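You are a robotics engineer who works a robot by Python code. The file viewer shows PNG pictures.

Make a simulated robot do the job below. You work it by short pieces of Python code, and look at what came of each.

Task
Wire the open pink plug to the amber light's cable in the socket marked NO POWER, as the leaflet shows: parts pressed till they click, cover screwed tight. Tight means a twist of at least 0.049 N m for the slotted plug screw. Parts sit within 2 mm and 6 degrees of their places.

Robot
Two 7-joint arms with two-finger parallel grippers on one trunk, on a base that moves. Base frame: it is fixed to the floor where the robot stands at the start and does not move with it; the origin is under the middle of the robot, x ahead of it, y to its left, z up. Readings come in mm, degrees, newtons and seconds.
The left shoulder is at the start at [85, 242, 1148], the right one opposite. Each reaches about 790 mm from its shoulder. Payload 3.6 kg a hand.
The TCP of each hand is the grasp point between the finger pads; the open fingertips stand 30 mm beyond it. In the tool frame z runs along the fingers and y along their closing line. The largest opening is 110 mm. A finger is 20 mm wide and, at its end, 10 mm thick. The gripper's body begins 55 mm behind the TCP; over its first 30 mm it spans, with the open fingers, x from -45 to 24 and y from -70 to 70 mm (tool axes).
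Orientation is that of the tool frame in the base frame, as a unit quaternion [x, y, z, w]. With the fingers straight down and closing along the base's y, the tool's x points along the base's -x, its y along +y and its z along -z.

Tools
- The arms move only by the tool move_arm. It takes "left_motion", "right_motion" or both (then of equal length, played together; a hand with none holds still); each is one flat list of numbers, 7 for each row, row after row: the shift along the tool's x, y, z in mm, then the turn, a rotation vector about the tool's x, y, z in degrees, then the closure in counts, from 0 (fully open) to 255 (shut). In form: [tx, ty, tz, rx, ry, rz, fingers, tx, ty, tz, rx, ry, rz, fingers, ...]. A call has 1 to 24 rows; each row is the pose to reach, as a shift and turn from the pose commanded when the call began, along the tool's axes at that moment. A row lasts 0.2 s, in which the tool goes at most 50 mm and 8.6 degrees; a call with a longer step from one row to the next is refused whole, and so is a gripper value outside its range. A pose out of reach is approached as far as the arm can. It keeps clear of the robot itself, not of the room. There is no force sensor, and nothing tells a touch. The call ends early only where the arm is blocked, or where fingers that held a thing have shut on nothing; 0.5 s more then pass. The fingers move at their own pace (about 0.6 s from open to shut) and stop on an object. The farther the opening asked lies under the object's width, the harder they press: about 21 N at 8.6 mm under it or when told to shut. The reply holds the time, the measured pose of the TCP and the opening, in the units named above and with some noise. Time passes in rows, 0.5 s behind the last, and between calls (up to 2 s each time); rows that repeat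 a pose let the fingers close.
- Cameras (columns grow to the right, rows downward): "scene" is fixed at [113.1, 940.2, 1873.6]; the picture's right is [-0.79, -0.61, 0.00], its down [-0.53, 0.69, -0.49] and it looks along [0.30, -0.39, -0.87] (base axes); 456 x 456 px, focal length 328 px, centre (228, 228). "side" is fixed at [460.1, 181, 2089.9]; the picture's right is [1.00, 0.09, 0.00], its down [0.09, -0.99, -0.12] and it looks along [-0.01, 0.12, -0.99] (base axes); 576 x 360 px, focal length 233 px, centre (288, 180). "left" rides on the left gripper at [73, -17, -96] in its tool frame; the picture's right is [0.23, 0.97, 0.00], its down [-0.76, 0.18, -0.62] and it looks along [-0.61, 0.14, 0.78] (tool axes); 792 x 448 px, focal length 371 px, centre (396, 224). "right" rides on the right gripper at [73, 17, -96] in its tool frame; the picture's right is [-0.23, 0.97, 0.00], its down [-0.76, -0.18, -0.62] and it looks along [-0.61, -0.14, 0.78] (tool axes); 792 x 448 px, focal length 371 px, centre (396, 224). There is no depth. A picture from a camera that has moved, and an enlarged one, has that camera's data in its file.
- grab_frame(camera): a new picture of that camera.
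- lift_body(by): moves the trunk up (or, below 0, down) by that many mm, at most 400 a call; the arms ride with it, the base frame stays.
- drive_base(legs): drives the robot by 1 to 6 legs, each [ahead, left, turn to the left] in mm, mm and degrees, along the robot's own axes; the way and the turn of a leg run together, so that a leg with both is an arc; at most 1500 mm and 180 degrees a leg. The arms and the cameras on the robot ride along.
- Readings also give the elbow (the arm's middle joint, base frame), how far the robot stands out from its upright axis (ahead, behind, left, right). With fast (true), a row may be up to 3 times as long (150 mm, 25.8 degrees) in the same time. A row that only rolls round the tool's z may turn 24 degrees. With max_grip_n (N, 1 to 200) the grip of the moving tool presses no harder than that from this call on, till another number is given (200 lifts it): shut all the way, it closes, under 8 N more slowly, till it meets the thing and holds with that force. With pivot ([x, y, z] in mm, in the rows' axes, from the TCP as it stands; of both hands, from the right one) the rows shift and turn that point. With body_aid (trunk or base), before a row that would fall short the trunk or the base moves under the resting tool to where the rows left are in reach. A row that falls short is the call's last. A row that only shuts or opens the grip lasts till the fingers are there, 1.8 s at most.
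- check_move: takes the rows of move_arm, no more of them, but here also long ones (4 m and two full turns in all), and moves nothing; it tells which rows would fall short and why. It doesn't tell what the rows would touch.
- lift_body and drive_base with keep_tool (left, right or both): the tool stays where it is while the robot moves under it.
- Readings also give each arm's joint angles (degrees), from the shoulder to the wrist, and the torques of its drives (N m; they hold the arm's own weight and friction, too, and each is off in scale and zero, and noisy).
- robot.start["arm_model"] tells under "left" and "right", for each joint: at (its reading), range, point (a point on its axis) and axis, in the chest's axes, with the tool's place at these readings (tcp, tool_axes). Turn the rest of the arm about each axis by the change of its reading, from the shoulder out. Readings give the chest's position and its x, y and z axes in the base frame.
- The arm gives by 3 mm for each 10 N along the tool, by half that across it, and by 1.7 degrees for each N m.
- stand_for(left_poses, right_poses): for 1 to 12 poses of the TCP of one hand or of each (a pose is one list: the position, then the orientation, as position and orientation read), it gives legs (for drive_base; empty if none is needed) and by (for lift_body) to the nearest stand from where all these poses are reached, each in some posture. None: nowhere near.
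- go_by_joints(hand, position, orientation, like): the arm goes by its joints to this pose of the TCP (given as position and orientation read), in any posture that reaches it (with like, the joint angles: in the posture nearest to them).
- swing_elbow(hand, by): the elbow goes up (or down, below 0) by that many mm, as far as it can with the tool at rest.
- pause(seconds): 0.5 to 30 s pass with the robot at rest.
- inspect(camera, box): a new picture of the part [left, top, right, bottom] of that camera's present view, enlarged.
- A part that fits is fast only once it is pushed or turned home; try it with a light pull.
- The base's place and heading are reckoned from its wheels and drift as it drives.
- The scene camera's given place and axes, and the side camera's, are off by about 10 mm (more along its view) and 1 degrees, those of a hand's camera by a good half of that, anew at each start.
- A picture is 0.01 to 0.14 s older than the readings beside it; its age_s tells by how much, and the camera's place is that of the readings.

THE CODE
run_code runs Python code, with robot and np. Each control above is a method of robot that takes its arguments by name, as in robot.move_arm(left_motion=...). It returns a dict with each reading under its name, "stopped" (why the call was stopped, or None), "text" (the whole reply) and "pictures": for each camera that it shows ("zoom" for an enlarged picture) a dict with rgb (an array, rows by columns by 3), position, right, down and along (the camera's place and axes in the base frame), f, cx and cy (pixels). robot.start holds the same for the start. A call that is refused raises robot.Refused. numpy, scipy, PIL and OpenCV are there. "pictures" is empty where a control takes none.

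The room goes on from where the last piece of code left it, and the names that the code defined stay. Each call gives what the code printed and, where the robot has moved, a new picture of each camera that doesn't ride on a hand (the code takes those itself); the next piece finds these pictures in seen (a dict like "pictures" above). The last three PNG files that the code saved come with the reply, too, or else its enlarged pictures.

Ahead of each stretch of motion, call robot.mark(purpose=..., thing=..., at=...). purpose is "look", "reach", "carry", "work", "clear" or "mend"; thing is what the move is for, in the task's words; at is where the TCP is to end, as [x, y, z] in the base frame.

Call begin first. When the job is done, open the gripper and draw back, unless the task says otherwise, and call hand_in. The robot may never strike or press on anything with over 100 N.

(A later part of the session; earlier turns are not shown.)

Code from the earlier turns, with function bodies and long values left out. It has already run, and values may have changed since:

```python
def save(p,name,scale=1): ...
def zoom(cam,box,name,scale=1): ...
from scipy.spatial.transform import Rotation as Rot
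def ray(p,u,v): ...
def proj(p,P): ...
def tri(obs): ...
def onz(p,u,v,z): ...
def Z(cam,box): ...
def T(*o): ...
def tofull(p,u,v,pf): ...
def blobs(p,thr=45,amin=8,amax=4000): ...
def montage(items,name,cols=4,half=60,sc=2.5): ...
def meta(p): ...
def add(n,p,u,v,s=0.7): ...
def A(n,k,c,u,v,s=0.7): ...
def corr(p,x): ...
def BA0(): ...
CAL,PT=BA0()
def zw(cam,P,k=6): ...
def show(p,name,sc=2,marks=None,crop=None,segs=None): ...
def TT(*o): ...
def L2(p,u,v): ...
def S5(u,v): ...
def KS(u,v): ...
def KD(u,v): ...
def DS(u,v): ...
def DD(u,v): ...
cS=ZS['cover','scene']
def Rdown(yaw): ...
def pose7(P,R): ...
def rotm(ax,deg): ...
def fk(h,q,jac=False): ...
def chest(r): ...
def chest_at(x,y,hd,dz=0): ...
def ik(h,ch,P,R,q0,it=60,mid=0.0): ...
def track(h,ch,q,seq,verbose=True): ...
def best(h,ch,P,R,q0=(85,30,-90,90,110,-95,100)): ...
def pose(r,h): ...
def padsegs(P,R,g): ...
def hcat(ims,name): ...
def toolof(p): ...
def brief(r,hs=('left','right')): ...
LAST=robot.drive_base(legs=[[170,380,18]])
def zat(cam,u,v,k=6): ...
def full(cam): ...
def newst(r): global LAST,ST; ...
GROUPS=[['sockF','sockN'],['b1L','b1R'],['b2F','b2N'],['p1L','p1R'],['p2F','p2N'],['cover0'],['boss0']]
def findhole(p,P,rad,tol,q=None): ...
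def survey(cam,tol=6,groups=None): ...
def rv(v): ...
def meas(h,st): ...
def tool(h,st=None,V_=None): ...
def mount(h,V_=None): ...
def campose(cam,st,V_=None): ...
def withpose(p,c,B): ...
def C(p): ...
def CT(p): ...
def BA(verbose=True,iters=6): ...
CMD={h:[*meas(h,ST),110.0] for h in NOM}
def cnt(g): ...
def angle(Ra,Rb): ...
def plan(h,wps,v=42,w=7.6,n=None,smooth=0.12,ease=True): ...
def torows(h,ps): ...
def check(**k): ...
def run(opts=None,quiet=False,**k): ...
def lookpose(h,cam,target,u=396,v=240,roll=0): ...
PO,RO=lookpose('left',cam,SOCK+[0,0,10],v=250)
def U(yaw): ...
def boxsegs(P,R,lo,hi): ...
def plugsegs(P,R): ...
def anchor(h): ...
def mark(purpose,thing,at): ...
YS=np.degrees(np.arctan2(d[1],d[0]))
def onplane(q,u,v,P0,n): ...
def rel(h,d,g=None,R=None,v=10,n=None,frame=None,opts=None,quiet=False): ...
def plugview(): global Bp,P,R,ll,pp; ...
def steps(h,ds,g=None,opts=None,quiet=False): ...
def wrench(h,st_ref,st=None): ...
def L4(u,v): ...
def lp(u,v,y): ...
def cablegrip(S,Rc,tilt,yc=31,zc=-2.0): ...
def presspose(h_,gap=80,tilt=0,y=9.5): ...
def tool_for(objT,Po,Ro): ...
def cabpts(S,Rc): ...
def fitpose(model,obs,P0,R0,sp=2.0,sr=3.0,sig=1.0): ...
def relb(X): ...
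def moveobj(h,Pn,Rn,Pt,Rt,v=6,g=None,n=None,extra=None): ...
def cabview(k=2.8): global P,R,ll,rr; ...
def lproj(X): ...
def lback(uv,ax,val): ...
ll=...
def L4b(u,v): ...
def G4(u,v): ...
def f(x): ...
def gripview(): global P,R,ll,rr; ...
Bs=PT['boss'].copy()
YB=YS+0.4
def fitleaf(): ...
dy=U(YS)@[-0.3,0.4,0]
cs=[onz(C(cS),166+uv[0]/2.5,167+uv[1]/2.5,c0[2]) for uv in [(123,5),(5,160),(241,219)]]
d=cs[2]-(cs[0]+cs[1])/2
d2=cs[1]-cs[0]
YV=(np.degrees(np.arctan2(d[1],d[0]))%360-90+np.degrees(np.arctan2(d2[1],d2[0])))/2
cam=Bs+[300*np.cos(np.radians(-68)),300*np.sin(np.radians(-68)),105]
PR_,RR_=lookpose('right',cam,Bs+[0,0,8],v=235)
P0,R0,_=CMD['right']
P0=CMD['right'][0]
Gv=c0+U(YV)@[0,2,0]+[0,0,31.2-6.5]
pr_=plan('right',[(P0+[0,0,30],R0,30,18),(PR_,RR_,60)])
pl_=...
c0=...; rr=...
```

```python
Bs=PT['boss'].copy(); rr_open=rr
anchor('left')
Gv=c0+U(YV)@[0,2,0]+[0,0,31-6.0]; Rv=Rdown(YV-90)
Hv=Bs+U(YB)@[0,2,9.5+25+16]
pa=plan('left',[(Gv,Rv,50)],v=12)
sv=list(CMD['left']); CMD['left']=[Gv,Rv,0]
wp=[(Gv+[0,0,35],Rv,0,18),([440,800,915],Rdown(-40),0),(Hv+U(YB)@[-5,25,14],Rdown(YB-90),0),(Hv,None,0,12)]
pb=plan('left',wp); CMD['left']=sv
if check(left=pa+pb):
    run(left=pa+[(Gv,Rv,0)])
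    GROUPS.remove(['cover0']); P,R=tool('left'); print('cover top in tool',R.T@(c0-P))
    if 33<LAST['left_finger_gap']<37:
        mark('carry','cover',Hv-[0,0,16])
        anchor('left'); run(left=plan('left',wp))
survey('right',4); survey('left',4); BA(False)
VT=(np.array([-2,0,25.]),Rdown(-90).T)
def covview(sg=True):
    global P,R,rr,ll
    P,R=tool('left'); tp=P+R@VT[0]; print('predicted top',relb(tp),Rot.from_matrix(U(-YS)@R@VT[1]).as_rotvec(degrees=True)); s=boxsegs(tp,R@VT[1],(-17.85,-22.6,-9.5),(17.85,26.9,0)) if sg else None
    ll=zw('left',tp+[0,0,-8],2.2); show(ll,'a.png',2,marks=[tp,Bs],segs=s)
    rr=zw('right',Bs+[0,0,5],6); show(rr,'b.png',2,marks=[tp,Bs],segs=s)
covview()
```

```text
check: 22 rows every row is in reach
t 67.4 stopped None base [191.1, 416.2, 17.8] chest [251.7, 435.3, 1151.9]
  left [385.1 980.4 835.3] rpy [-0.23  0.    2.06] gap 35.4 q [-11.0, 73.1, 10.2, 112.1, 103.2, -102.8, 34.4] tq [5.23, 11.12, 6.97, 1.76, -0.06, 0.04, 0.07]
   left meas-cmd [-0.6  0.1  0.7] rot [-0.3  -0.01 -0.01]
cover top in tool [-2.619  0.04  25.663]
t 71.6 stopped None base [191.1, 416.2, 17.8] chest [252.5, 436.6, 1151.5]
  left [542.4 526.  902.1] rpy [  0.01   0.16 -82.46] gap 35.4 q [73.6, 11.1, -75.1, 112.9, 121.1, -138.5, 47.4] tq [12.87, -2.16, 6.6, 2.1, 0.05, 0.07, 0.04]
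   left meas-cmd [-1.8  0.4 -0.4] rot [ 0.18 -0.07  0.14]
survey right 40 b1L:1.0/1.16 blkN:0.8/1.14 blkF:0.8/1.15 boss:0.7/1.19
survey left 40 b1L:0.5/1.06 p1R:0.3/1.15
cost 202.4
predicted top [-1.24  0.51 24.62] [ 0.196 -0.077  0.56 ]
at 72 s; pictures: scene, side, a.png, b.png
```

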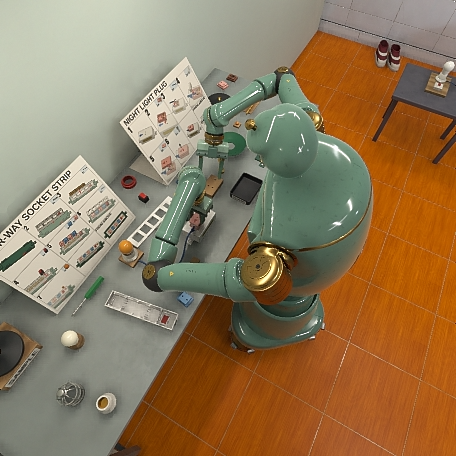

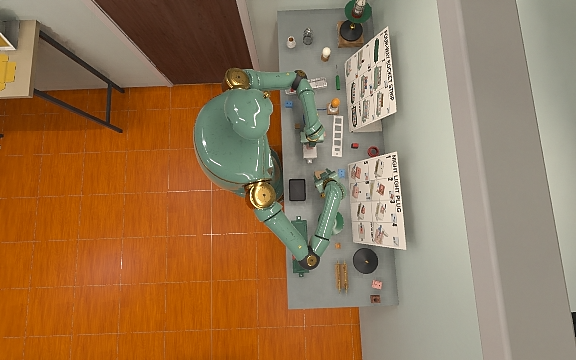

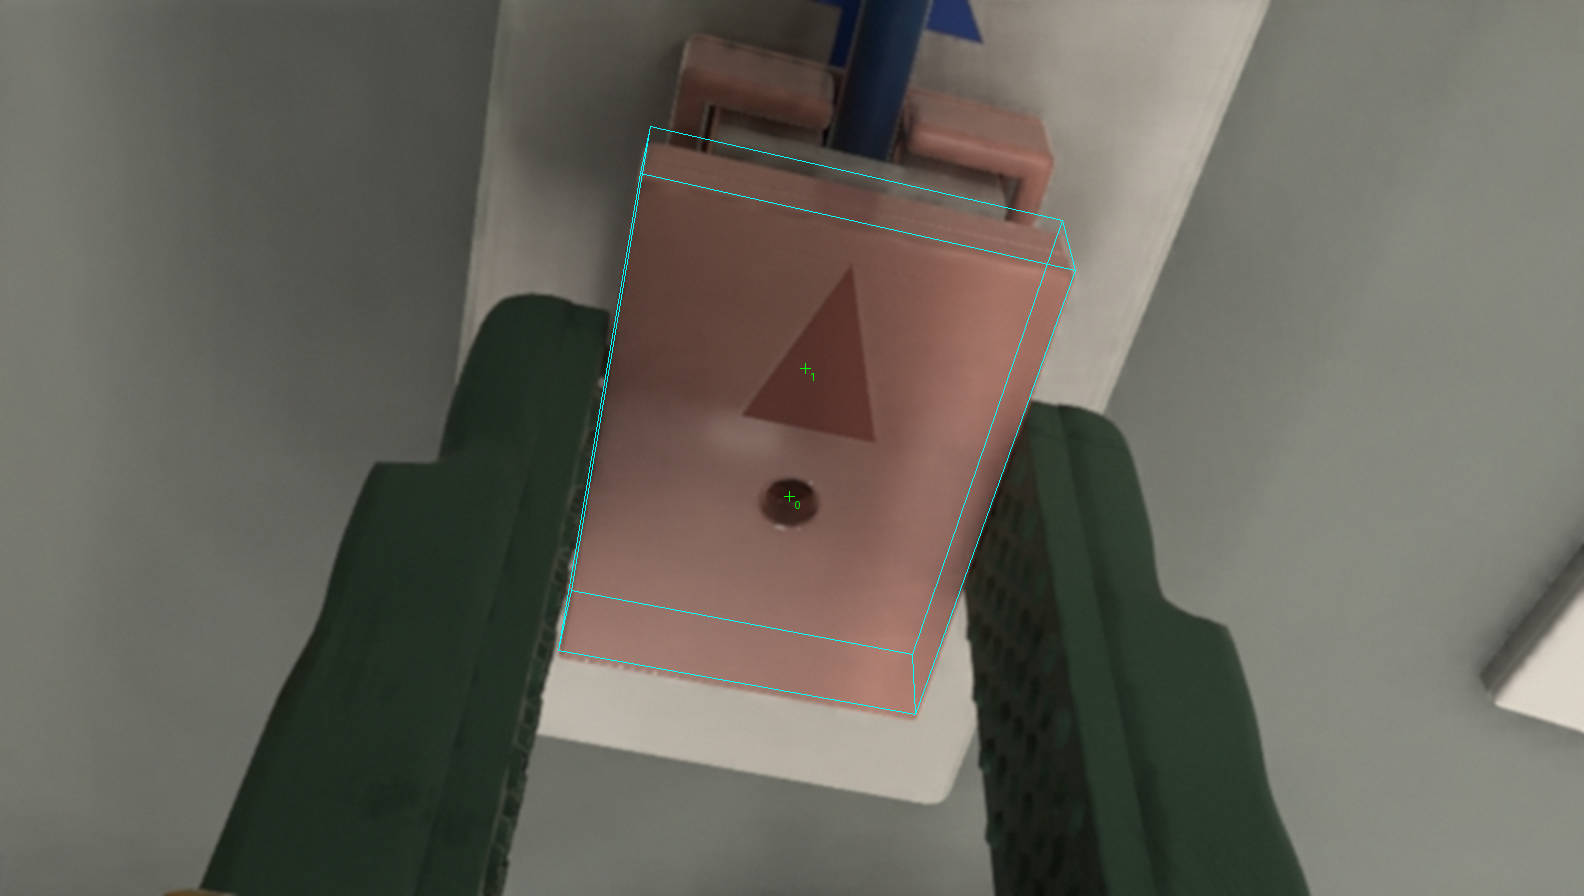

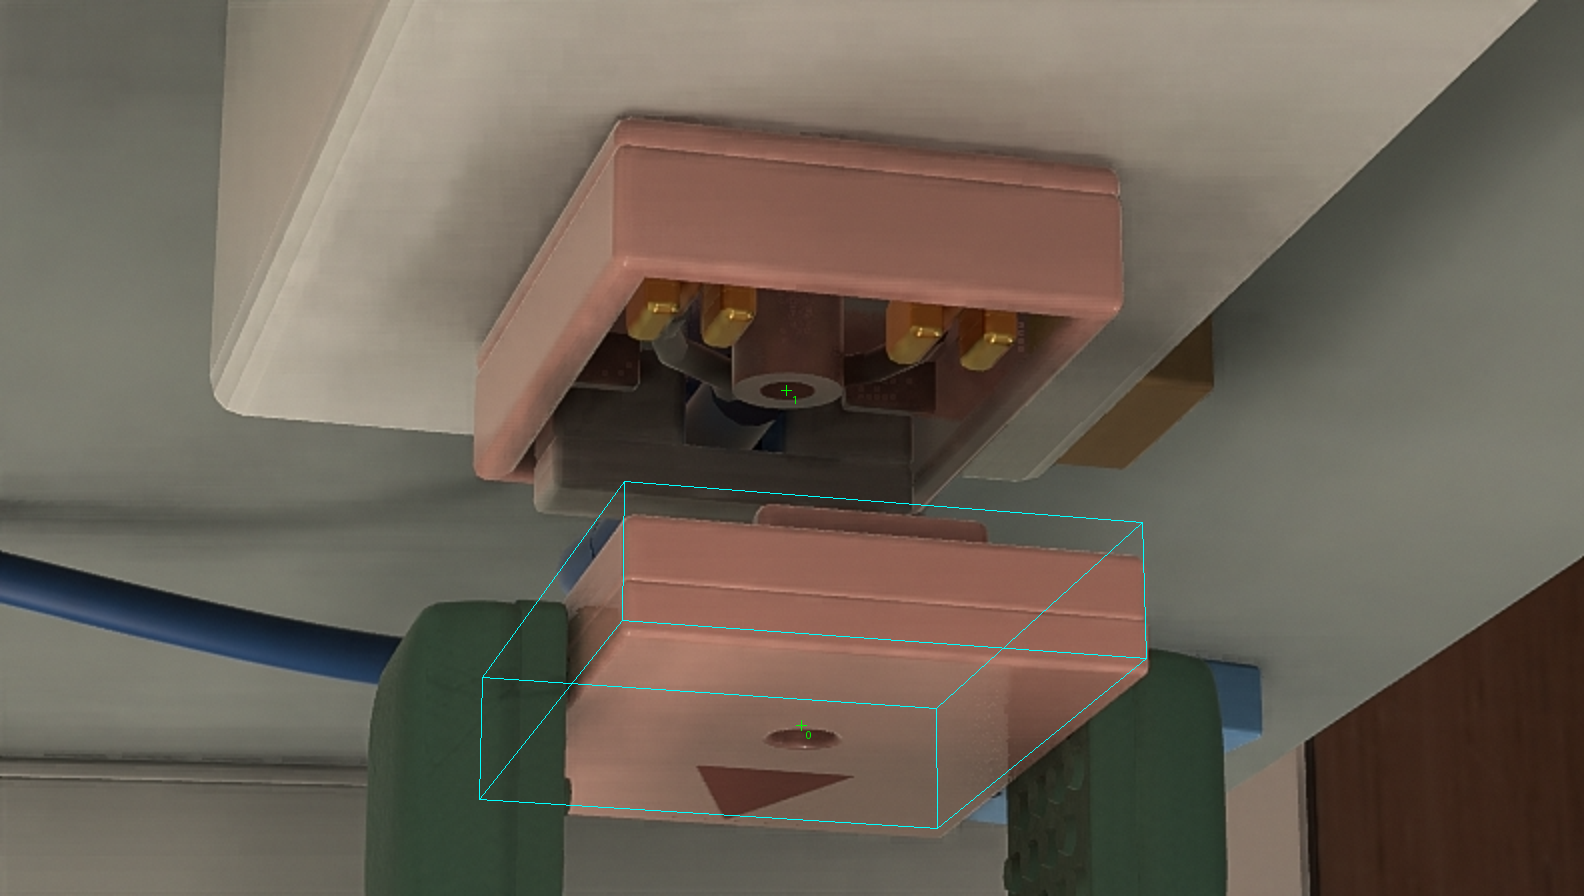

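```python
hh=TT(L2(ll,789,502),L2(rr,803,738)); at_=TT(L2(ll,852,262),L2(rr,727,819)); a1=TT(L2(ll,741,415),L2(rr,855,777)); a2=TT(L2(ll,876,442),L2(rr,696,766))
for x in (hh,at_,a1,a2): print(relb(x[0]),x[1])
print('base corners right cam',[relb(onz(C(rr),u/2,v/2,Bs[2]-0.3)) for u,v in [(613,262),(1124,305),(474,480)]],[relb(onz(C(rr_open),u/2,v/2,Bs[2]-0.3)) for u,v in [(611,319),(1122,362),(472,537),(917,573)]])
print('base corners left cam',[relb(onz(C(ll),u/2,v/2,Bs[2]-0.3)) for u,v in [(679,72),(1055,156)]])
print('cover corners left cam',[relb(onz(C(ll),u/2,v/2,hh[0][2]-0.3)) for u,v in [(640,178),(1076,274),(559,656),(917,720)]])
print('cover corners right cam',[relb(onz(C(rr),u/2,v/2,hh[0][2]-0.3)) for u,v in [(622,630),(1148,668),(941,838)]])
```

```text
[-1.33  0.49 25.51] [0.04 0.04]
[-1.77 24.39 25.77] [0.18 0.18]
[-7.39  8.52 25.97] [0.06 0.06]
[ 4.45  8.66 25.94] [0.12 0.12]
base corners right cam [array([ 17.74, -21.47,  -0.3 ]), array([-17.78, -22.62,  -0.3 ]), array([17.44, 27.57, -0.3 ])] [array([ 17.77, -21.15,  -0.3 ]), array([-17.61, -22.85,  -0.3 ]), array([17.45, 28.01, -0.3 ]), array([-17.92,  27.1 ,  -0.3 ])]
base corners left cam [array([-18.  ,  26.56,  -0.3 ]), array([17.53, 27.26, -0.3 ])]
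cover corners left cam [array([-19.3 ,  27.06,  25.21]), array([16.35, 27.52, 25.21]), array([-18.76, -22.36,  25.21]), array([ 16.95, -22.03,  25.21])]
cover corners right cam [array([ 16.85, -21.99,  25.21]), array([-18.93, -22.4 ,  25.21]), array([-19.9 ,  28.18,  25.21])]
at 72 s; pictures: none, as the robot has not moved
```

```python
VT=(R.T@(hh[0]-P),R.T@U(YS+0.8)); anchor('left')
rel('left',[0.9,-0.35,-14],v=6)
survey('right',4); survey('left',4); BA(False); covview(False)
```

```text
t 72.8 stopped None base [191.1, 416.2, 17.8] chest [252.2, 436.7, 1153.1]
  left [546.3 523.3 888.7] rpy [  0.01   0.16 -82.46] gap 35.4 q [70.0, 10.4, -74.0, 111.5, 118.4, -140.0, 46.2] tq [11.84, -2.47, 6.38, 2.13, -0.09, 0.12, -0.01]
   left meas-cmd [ 1.7 -2.   1.1] rot [ 0.19 -0.02  0.16]
survey right 41 b1L:0.8/1.16 blkN:0.7/1.14 blkF:0.7/1.15
survey left 41 p1R:0.4/1.14
cost 204.6
predicted top [ 0.9  -1.74 12.55] [-0.003  0.034  0.807]
at 73 s; pictures: scene, side, a.png, b.png
```

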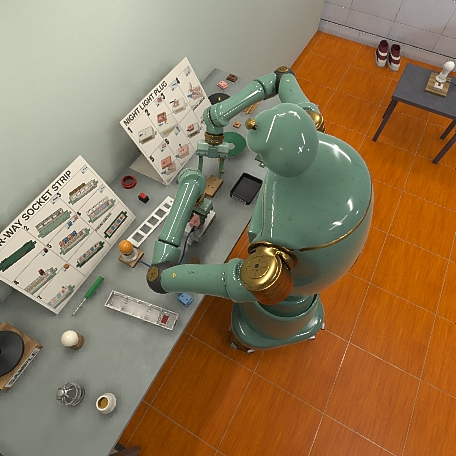

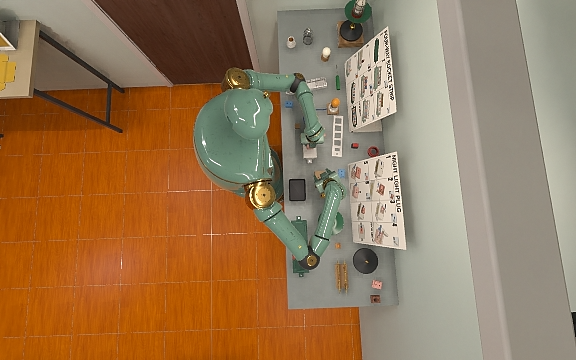

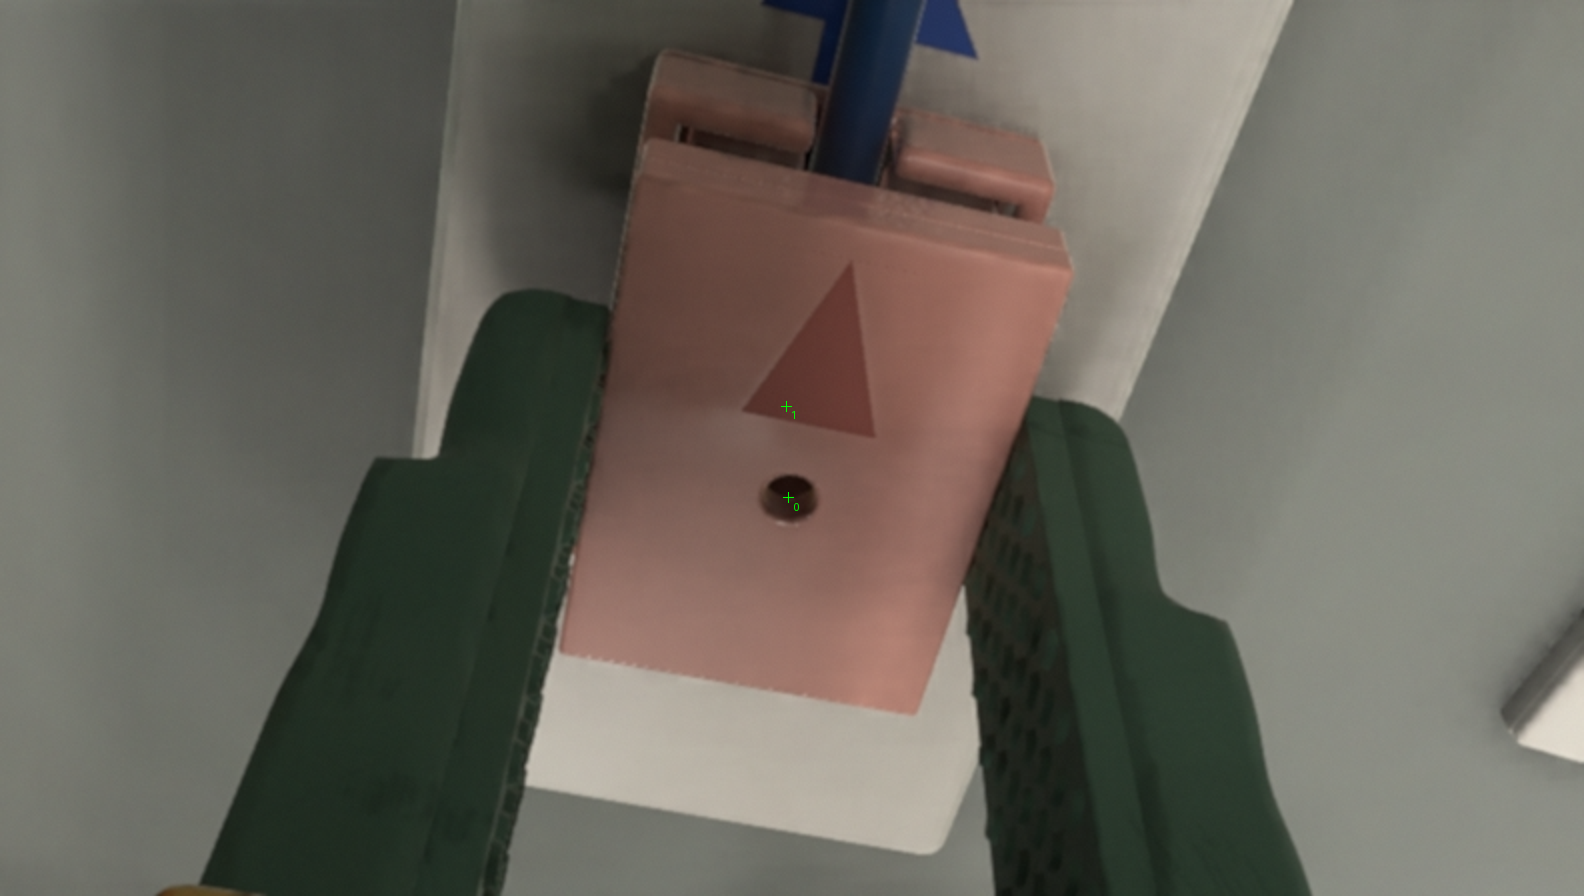

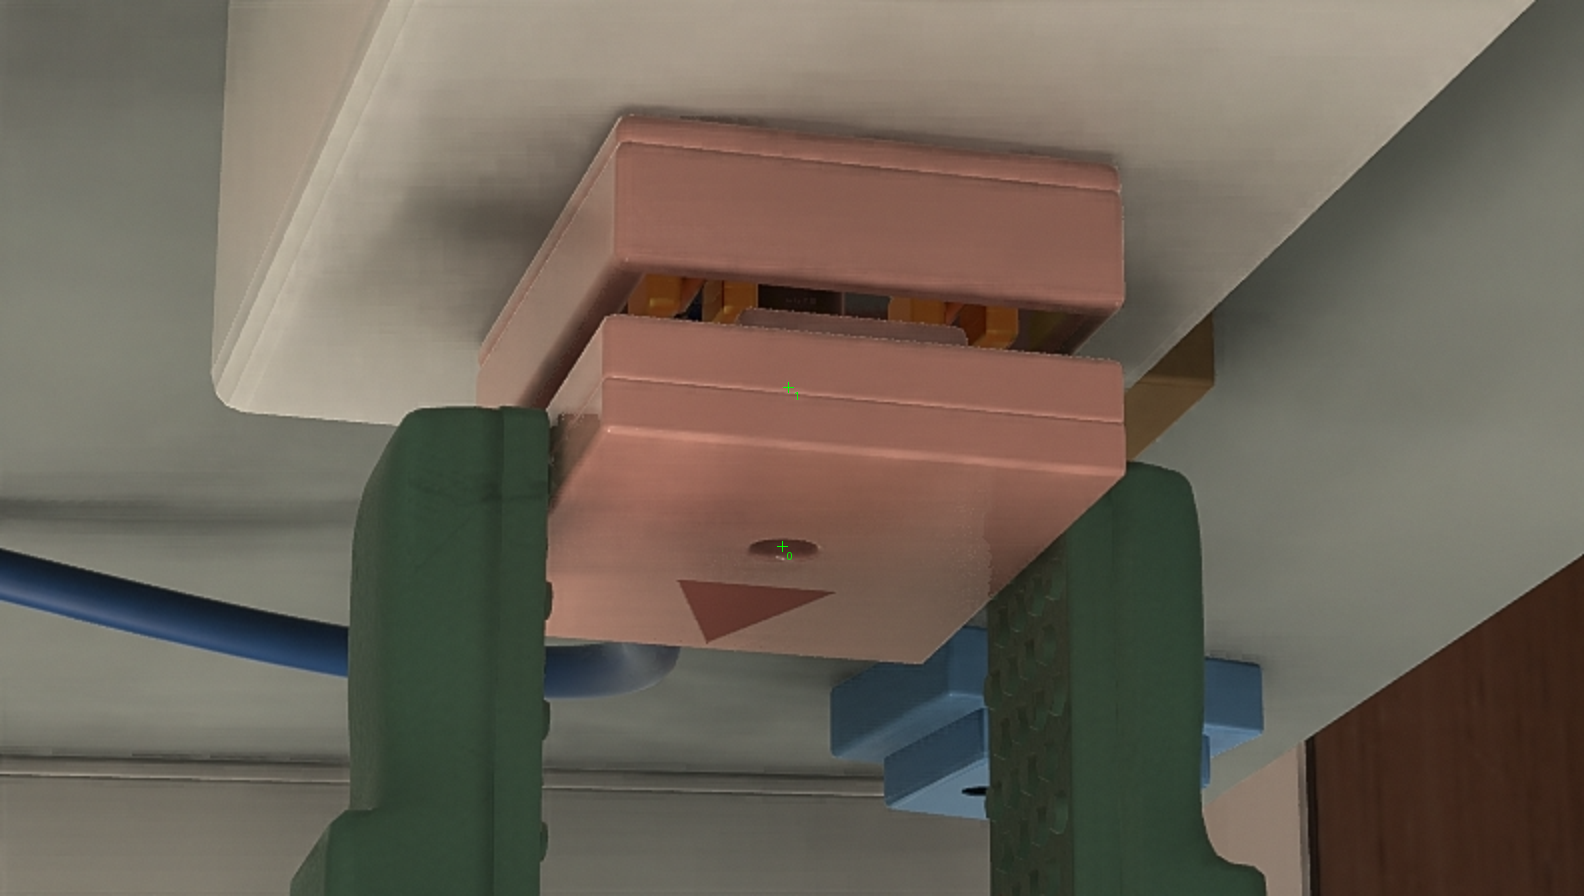

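```python
BC=[np.array([-18.0,26.56,-0.3]),np.array([17.53,27.26,-0.3])]
def lefterr(uvs): 
    e=np.mean([relb(onz(C(ll),u/2,v/2,Bs[2]-0.3))-b for (u,v),b in zip(uvs,BC)],0); print('left view error',e); return e
e=lefterr([(646,101),(1056,184)])
off=relb(P+R@VT[0])-e; print(off)
rel('left',[-off[0],-off[1],-1.5],n=1)
survey('right',4); survey('left',4); BA(False); covview(False)
```

```text
left view error [ 0.155 -0.575  0.   ]
[ 0.745 -1.165 12.55 ]
t 73.3 stopped None base [191.1, 416.2, 17.8] chest [252.1, 436.7, 1153.0]
  left [545.2 524.2 887.7] rpy [  0.01   0.16 -82.46] gap 35.4 q [69.8, 10.6, -74.1, 111.6, 118.1, -139.9, 46.0] tq [12.16, -2.63, 6.41, 2.26, -0.1, 0.05, 0.02]
   left meas-cmd [ 2.5 -2.   1.3] rot [0.19 0.05 0.26]
survey right 42 b1L:0.7/1.16 blkN:0.7/1.14 blkF:0.7/1.14
survey left 42 p1R:0.6/1.14
cost 207.6
predicted top [ 0.55 -0.74 11.08] [0.001 0.114 0.912]
at 73 s; pictures: scene, side, a.png, b.png
```

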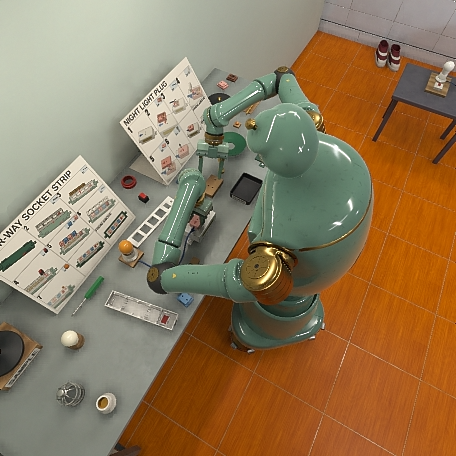

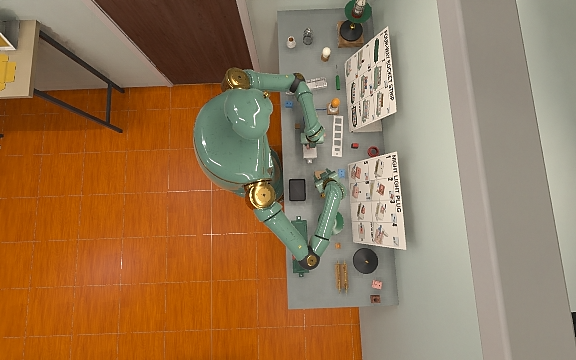

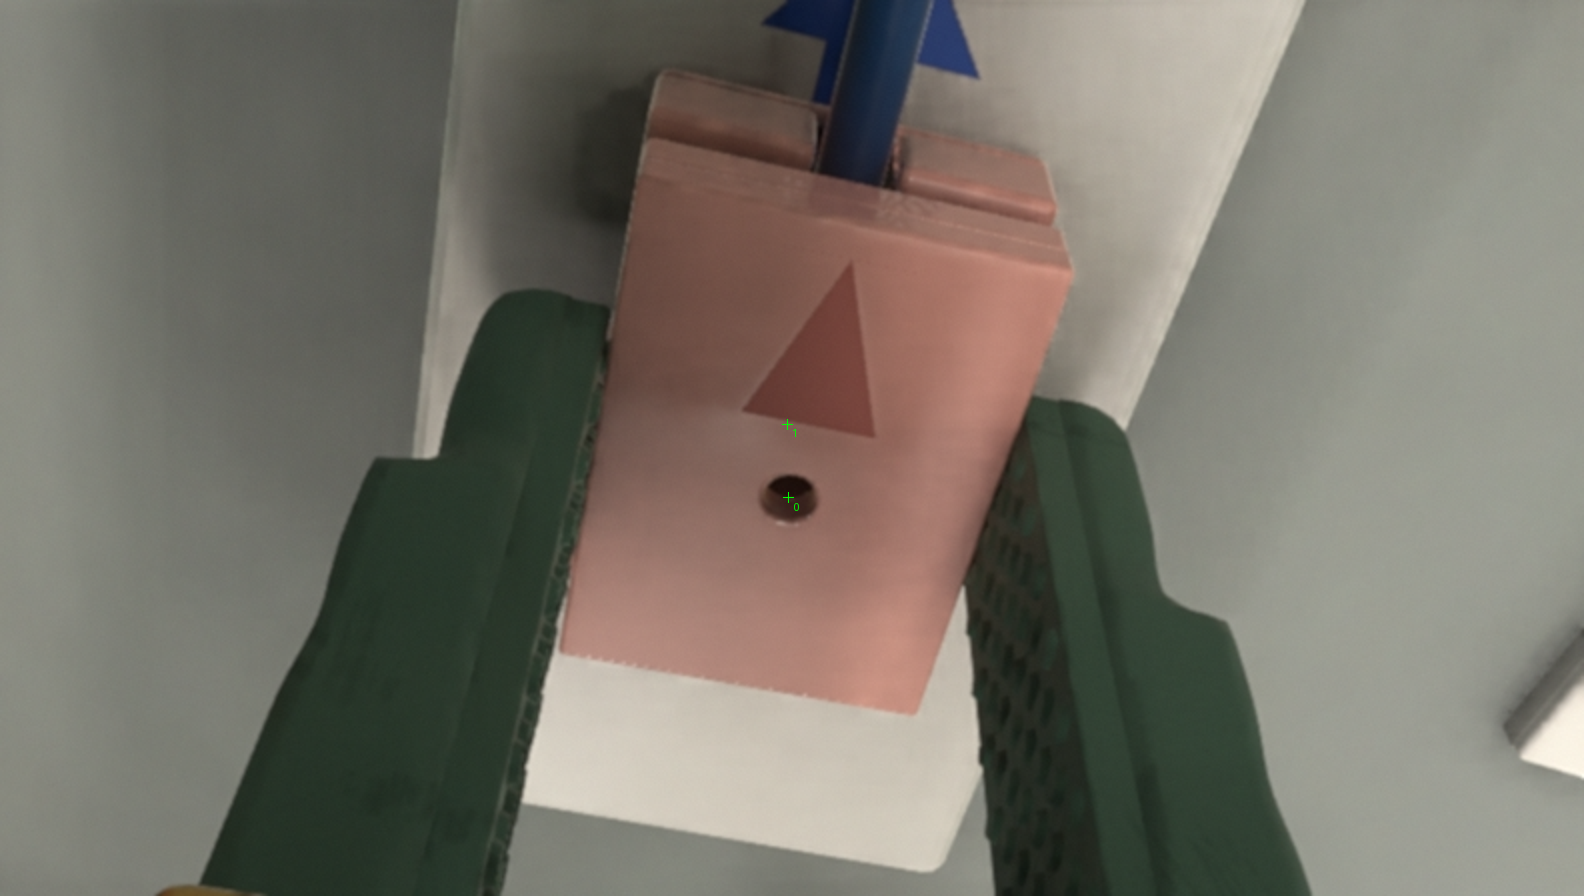

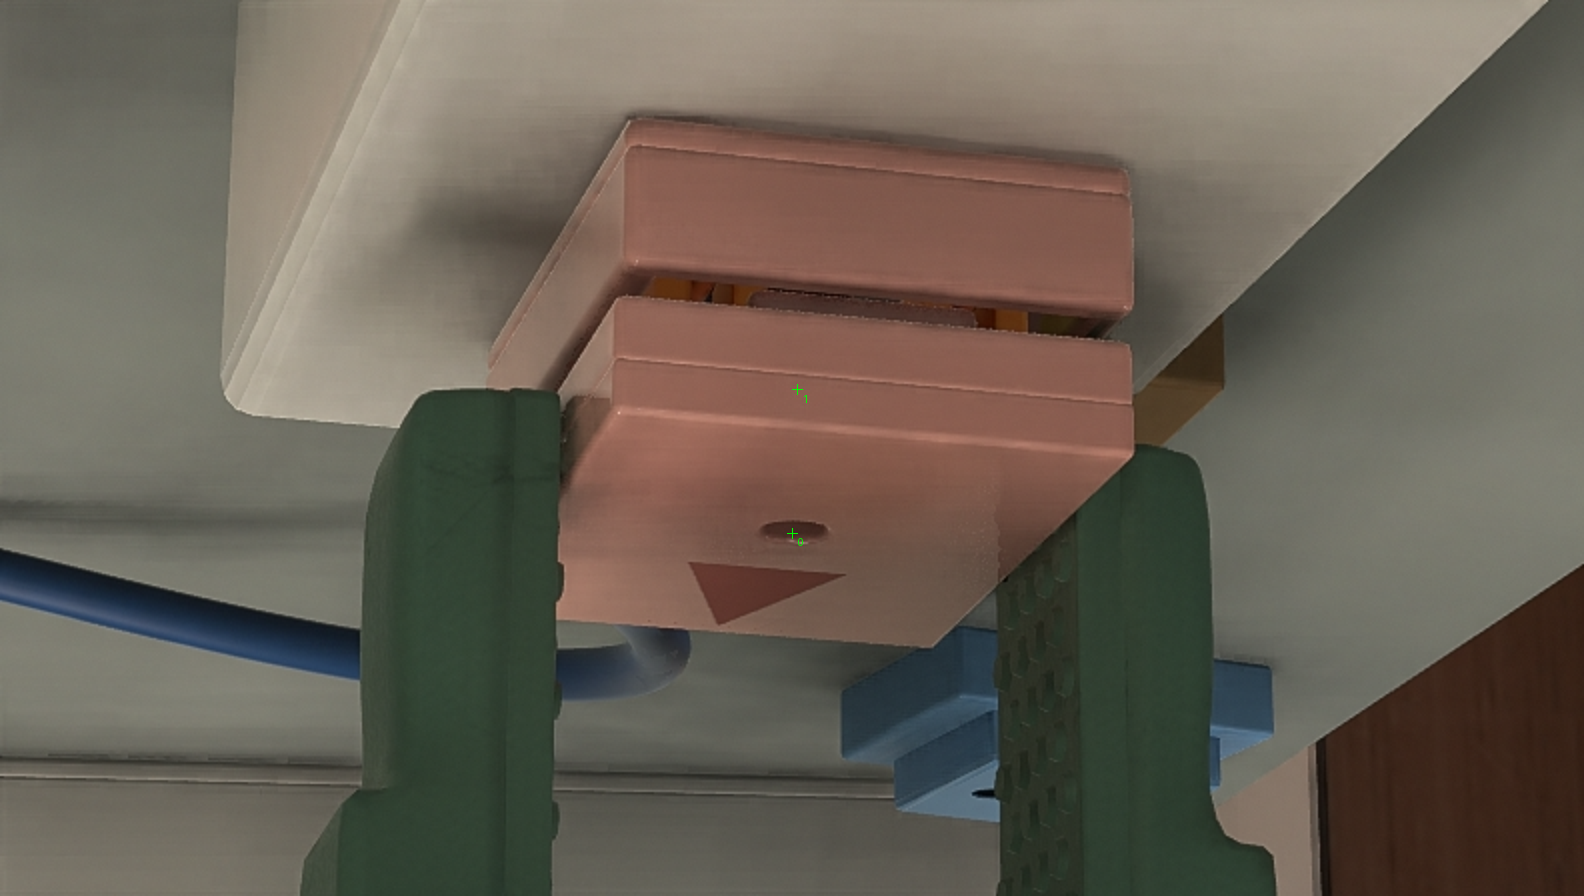

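```python
mark('work','cover',CMD['left'][0]+[0,0,-3.2])
steps('left',[(-0.35,0.3,-1.2),(-0.35,0.3,-3),(-0.35,0.3,-5),(-0.35,0.3,-7)])
print('force',wrench('left',[40,41,42]))
survey('right',4); survey('left',4); BA(False); covview(False)
```

```text
t 74.3 stopped None base [191.1, 416.2, 17.8] chest [251.6, 434.8, 1153.6]
  left [544.7 525.6 884.3] rpy [  0.26   0.23 -82.46] gap 35.4 q [69.2, 10.7, -74.1, 111.6, 117.2, -139.7, 45.6] tq [8.24, -2.64, 2.28, 0.93, -0.09, 0.38, 0.1]
   left meas-cmd [ 1.3 -1.4  5.6] rot [ 0.19 -0.24  0.16]
force [  1.2  -3.8 -15. ]
survey right 43 b1L:0.8/1.17 blkN:0.8/1.14 blkF:0.8/1.15
survey left 43 p1R:0.3/1.15
cost 209.8
predicted top [-0.58  0.03  8.51] [-0.036 -0.177  0.808]
at 74 s; pictures: scene, side, a.png, b.png
```

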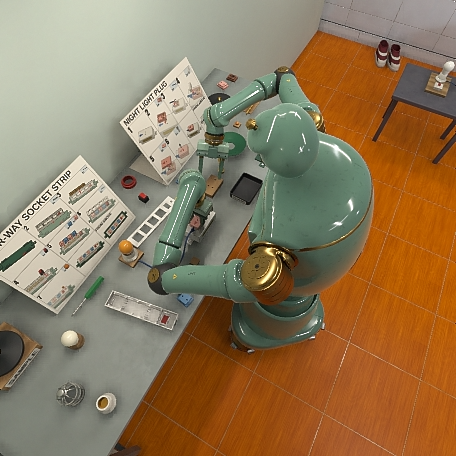

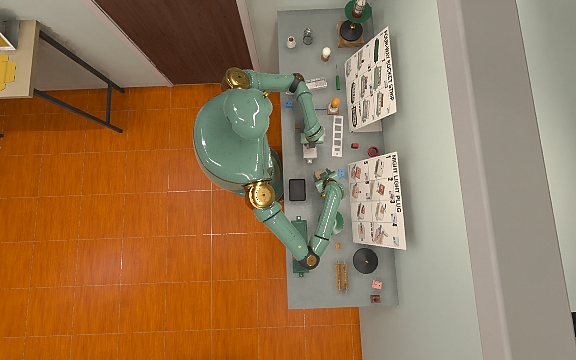

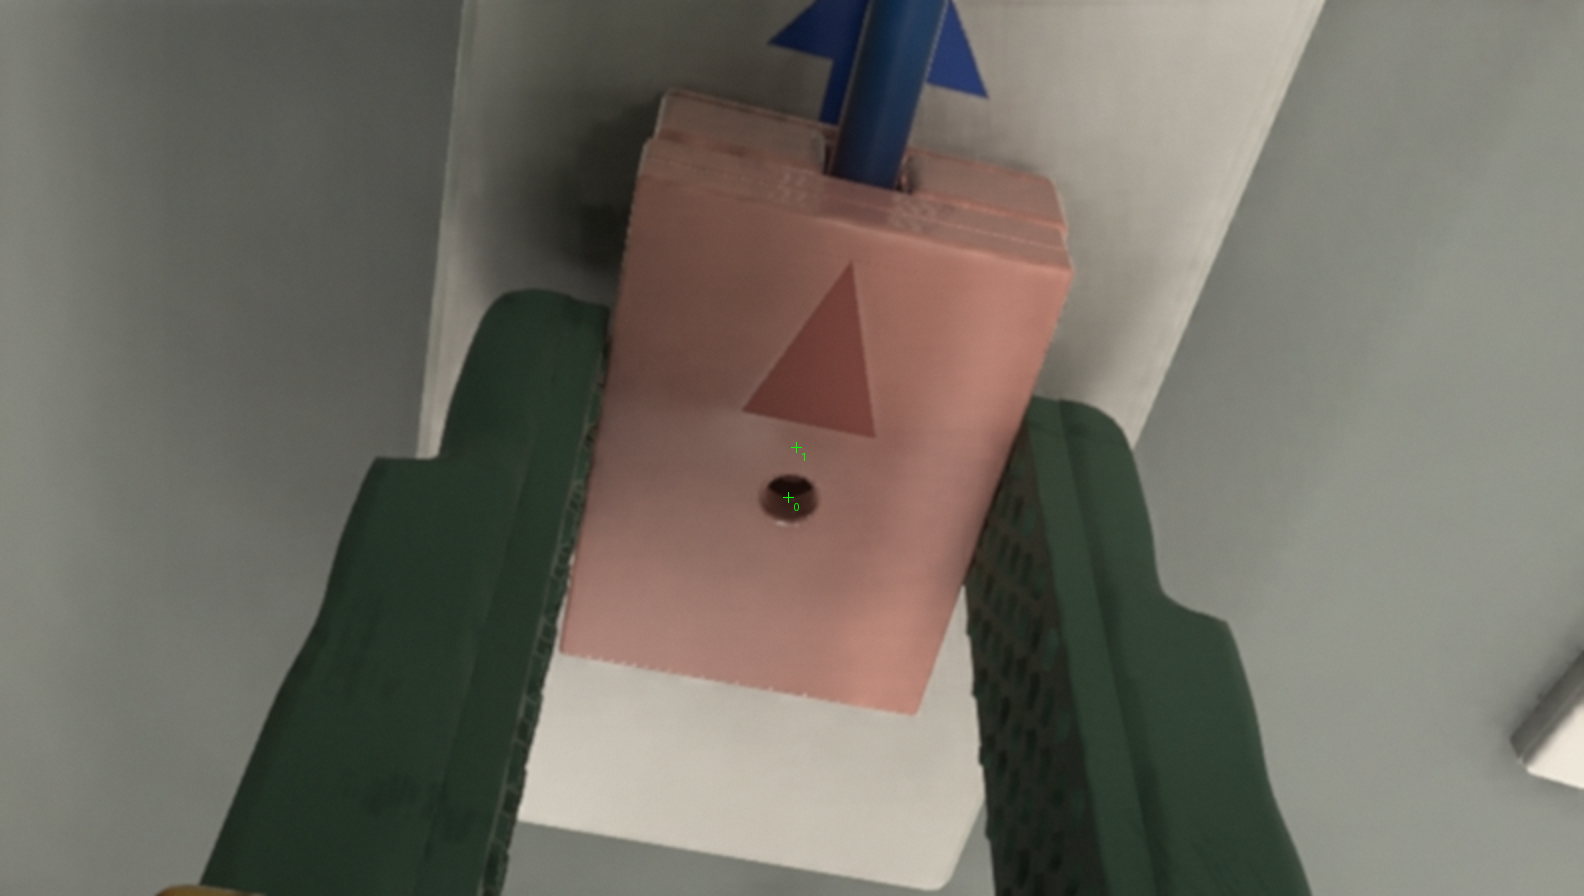

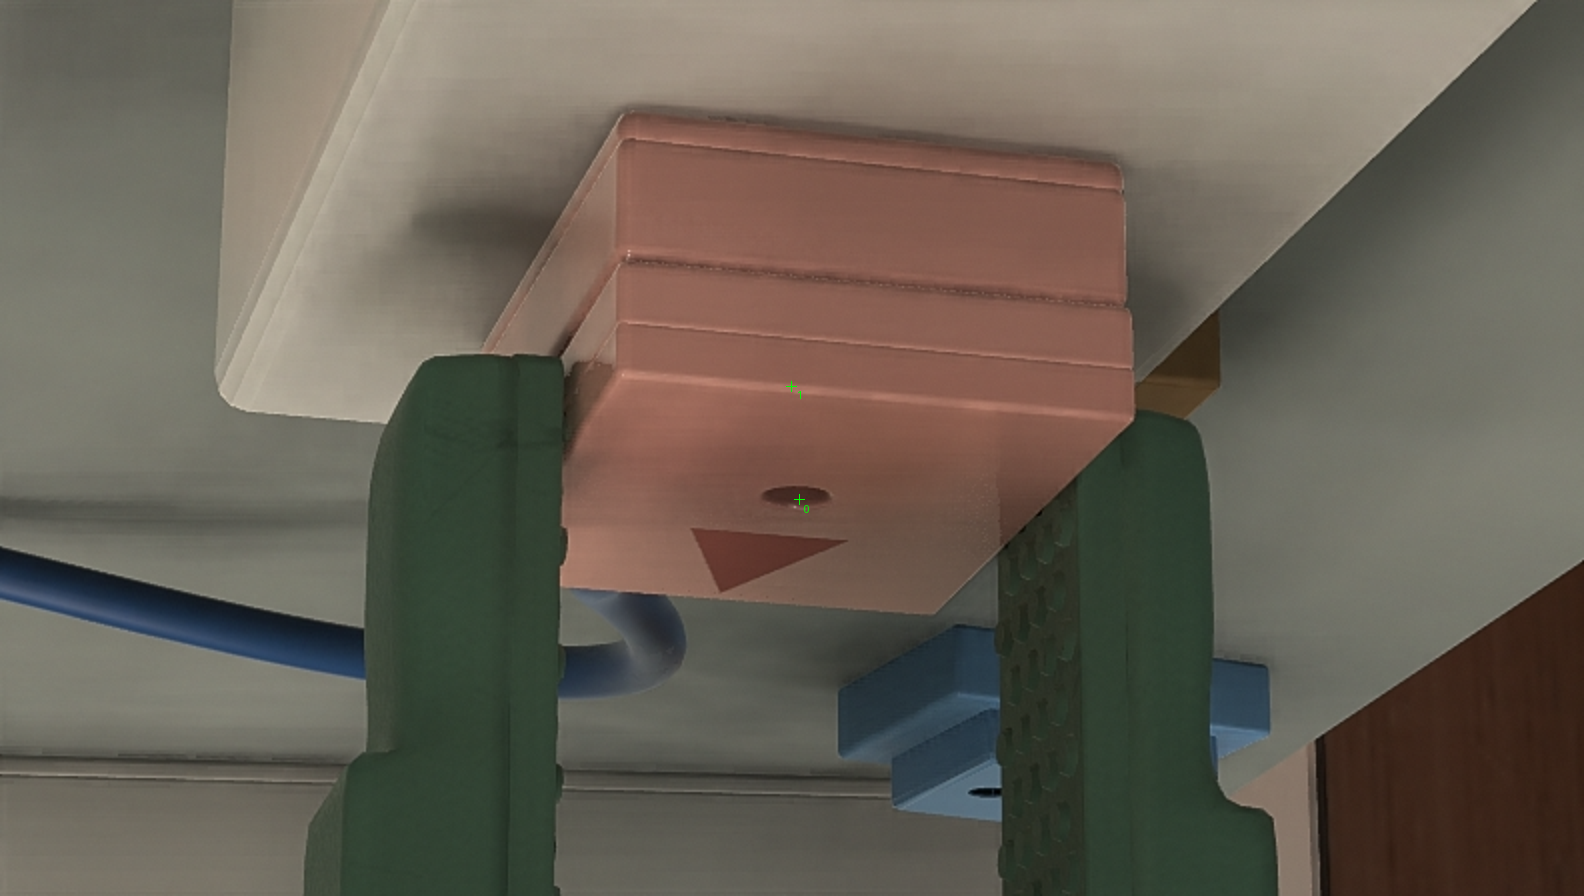

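```python
steps('left',[(0.2,0,-1.6),(0.3,0,-3.2)])
print('force',wrench('left',[40,41,42]))
survey('right',4); survey('left',4); BA(False); covview(False)
```

```text
t 74.9 stopped None base [191.1, 416.2, 17.8] chest [250.9, 434.2, 1153.2]
  left [544.7 525.6 884.2] rpy [  0.26   0.23 -82.46] gap 35.4 q [69.2, 10.7, -74.2, 111.5, 117.2, -139.6, 45.4] tq [5.63, -1.14, 1.12, -0.76, -0.51, 0.27, -0.02]
   left meas-cmd [ 1.  -1.5  8.8] rot [ 0.21 -0.25  0.15]
force [  3.9  -4.6 -23.9]
survey right 44 b1L:0.8/1.17 blkN:0.9/1.15 blkF:0.9/1.16
survey left 44 p1R:0.2/1.15
cost 213.2
predicted top [-0.53  0.01  8.47] [-0.019 -0.19   0.795]
at 75 s; pictures: scene, side, a.png, b.png
```

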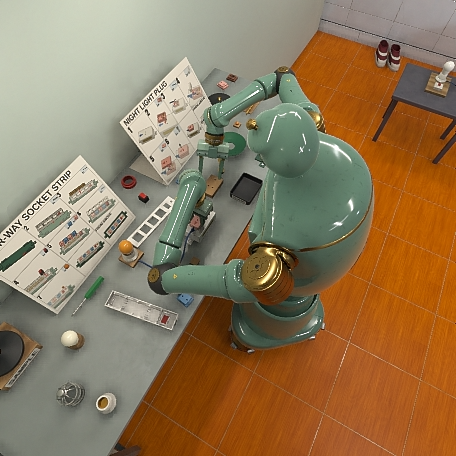

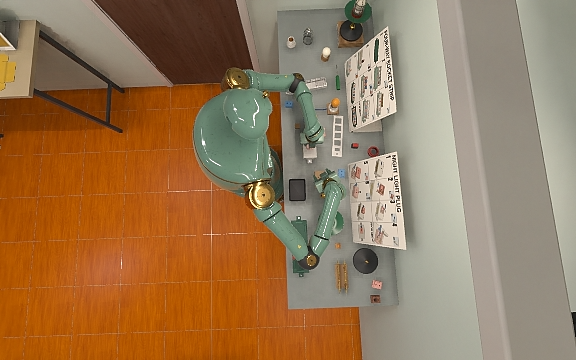

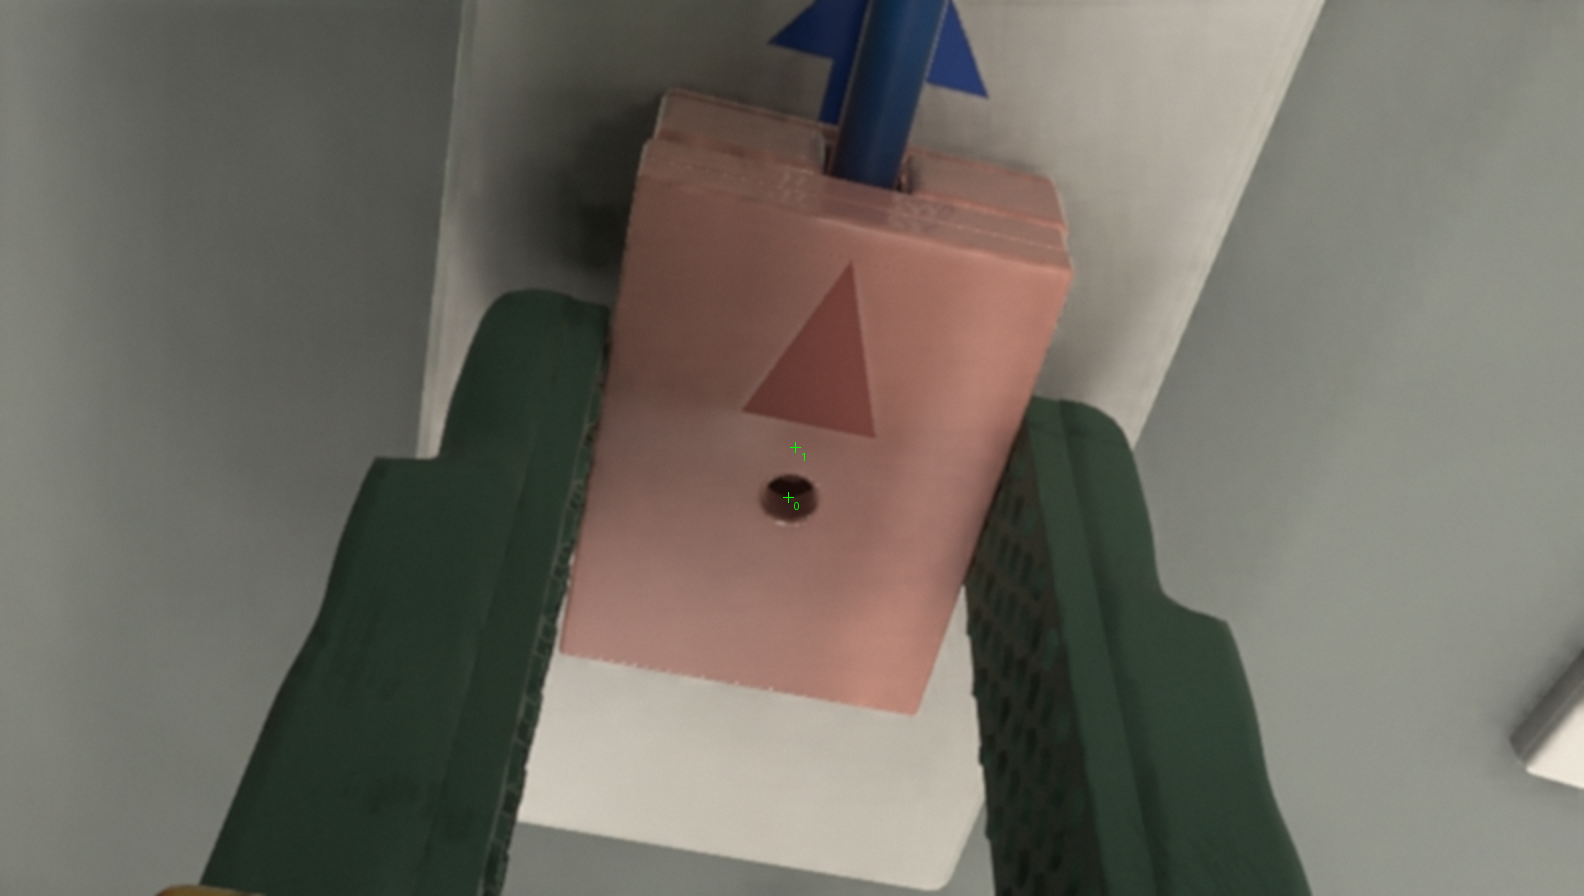

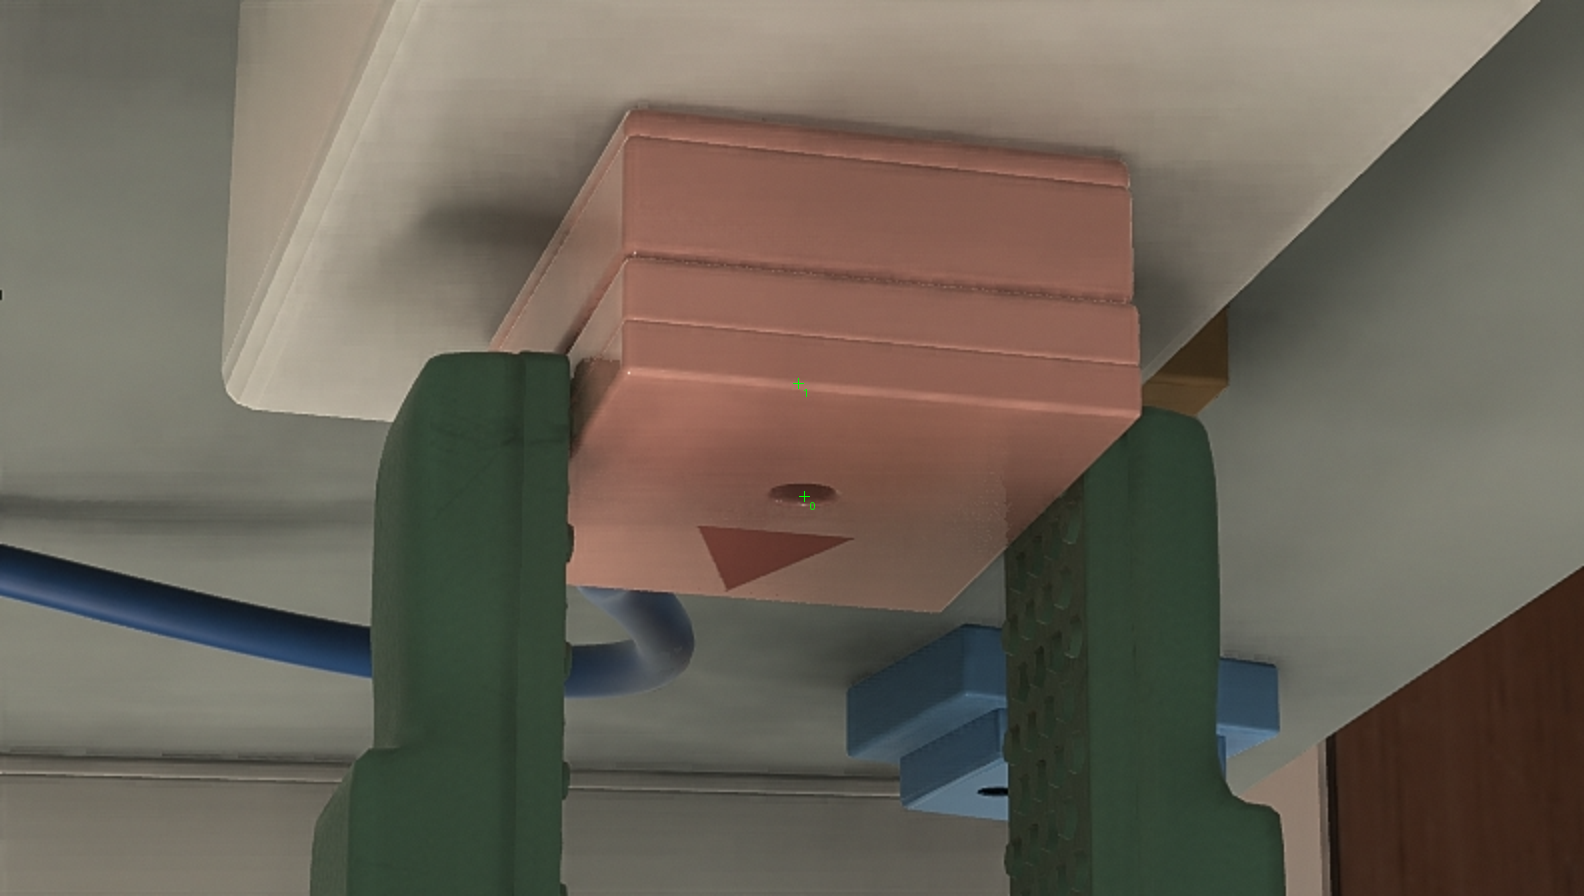

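```python
steps('left',[(0,0,4),(0,0,7.5),(0,0,9.9)])
print('force',wrench('left',[40,41,42]))
survey('right',4); survey('left',4); BA(False); covview(False)
```

```text
t 76.0 stopped None base [191.2, 416.1, 17.8] chest [251.6, 436.5, 1152.6]
  left [544.7 525.1 885.6] rpy [  0.02   0.32 -82.3 ] gap 35.4 q [70.0, 10.8, -74.5, 111.7, 117.7, -139.2, 45.7] tq [11.85, -3.19, 6.76, 2.01, -0.13, 0.07, -0.01]
   left meas-cmd [ 1.8 -2.4  0. ] rot [0.25 0.01 0.24]
force [ 1.1 -1.3 -0.5]
survey right 45 b1L:0.9/1.16 blkN:0.9/1.14 blkF:0.9/1.14
survey left 45 p1R:0.8/1.13
cost 216.9
predicted top [ 0.27 -0.42  9.76] [0.063 0.055 0.892]
at 76 s; pictures: scene, side, a.png, b.png
```

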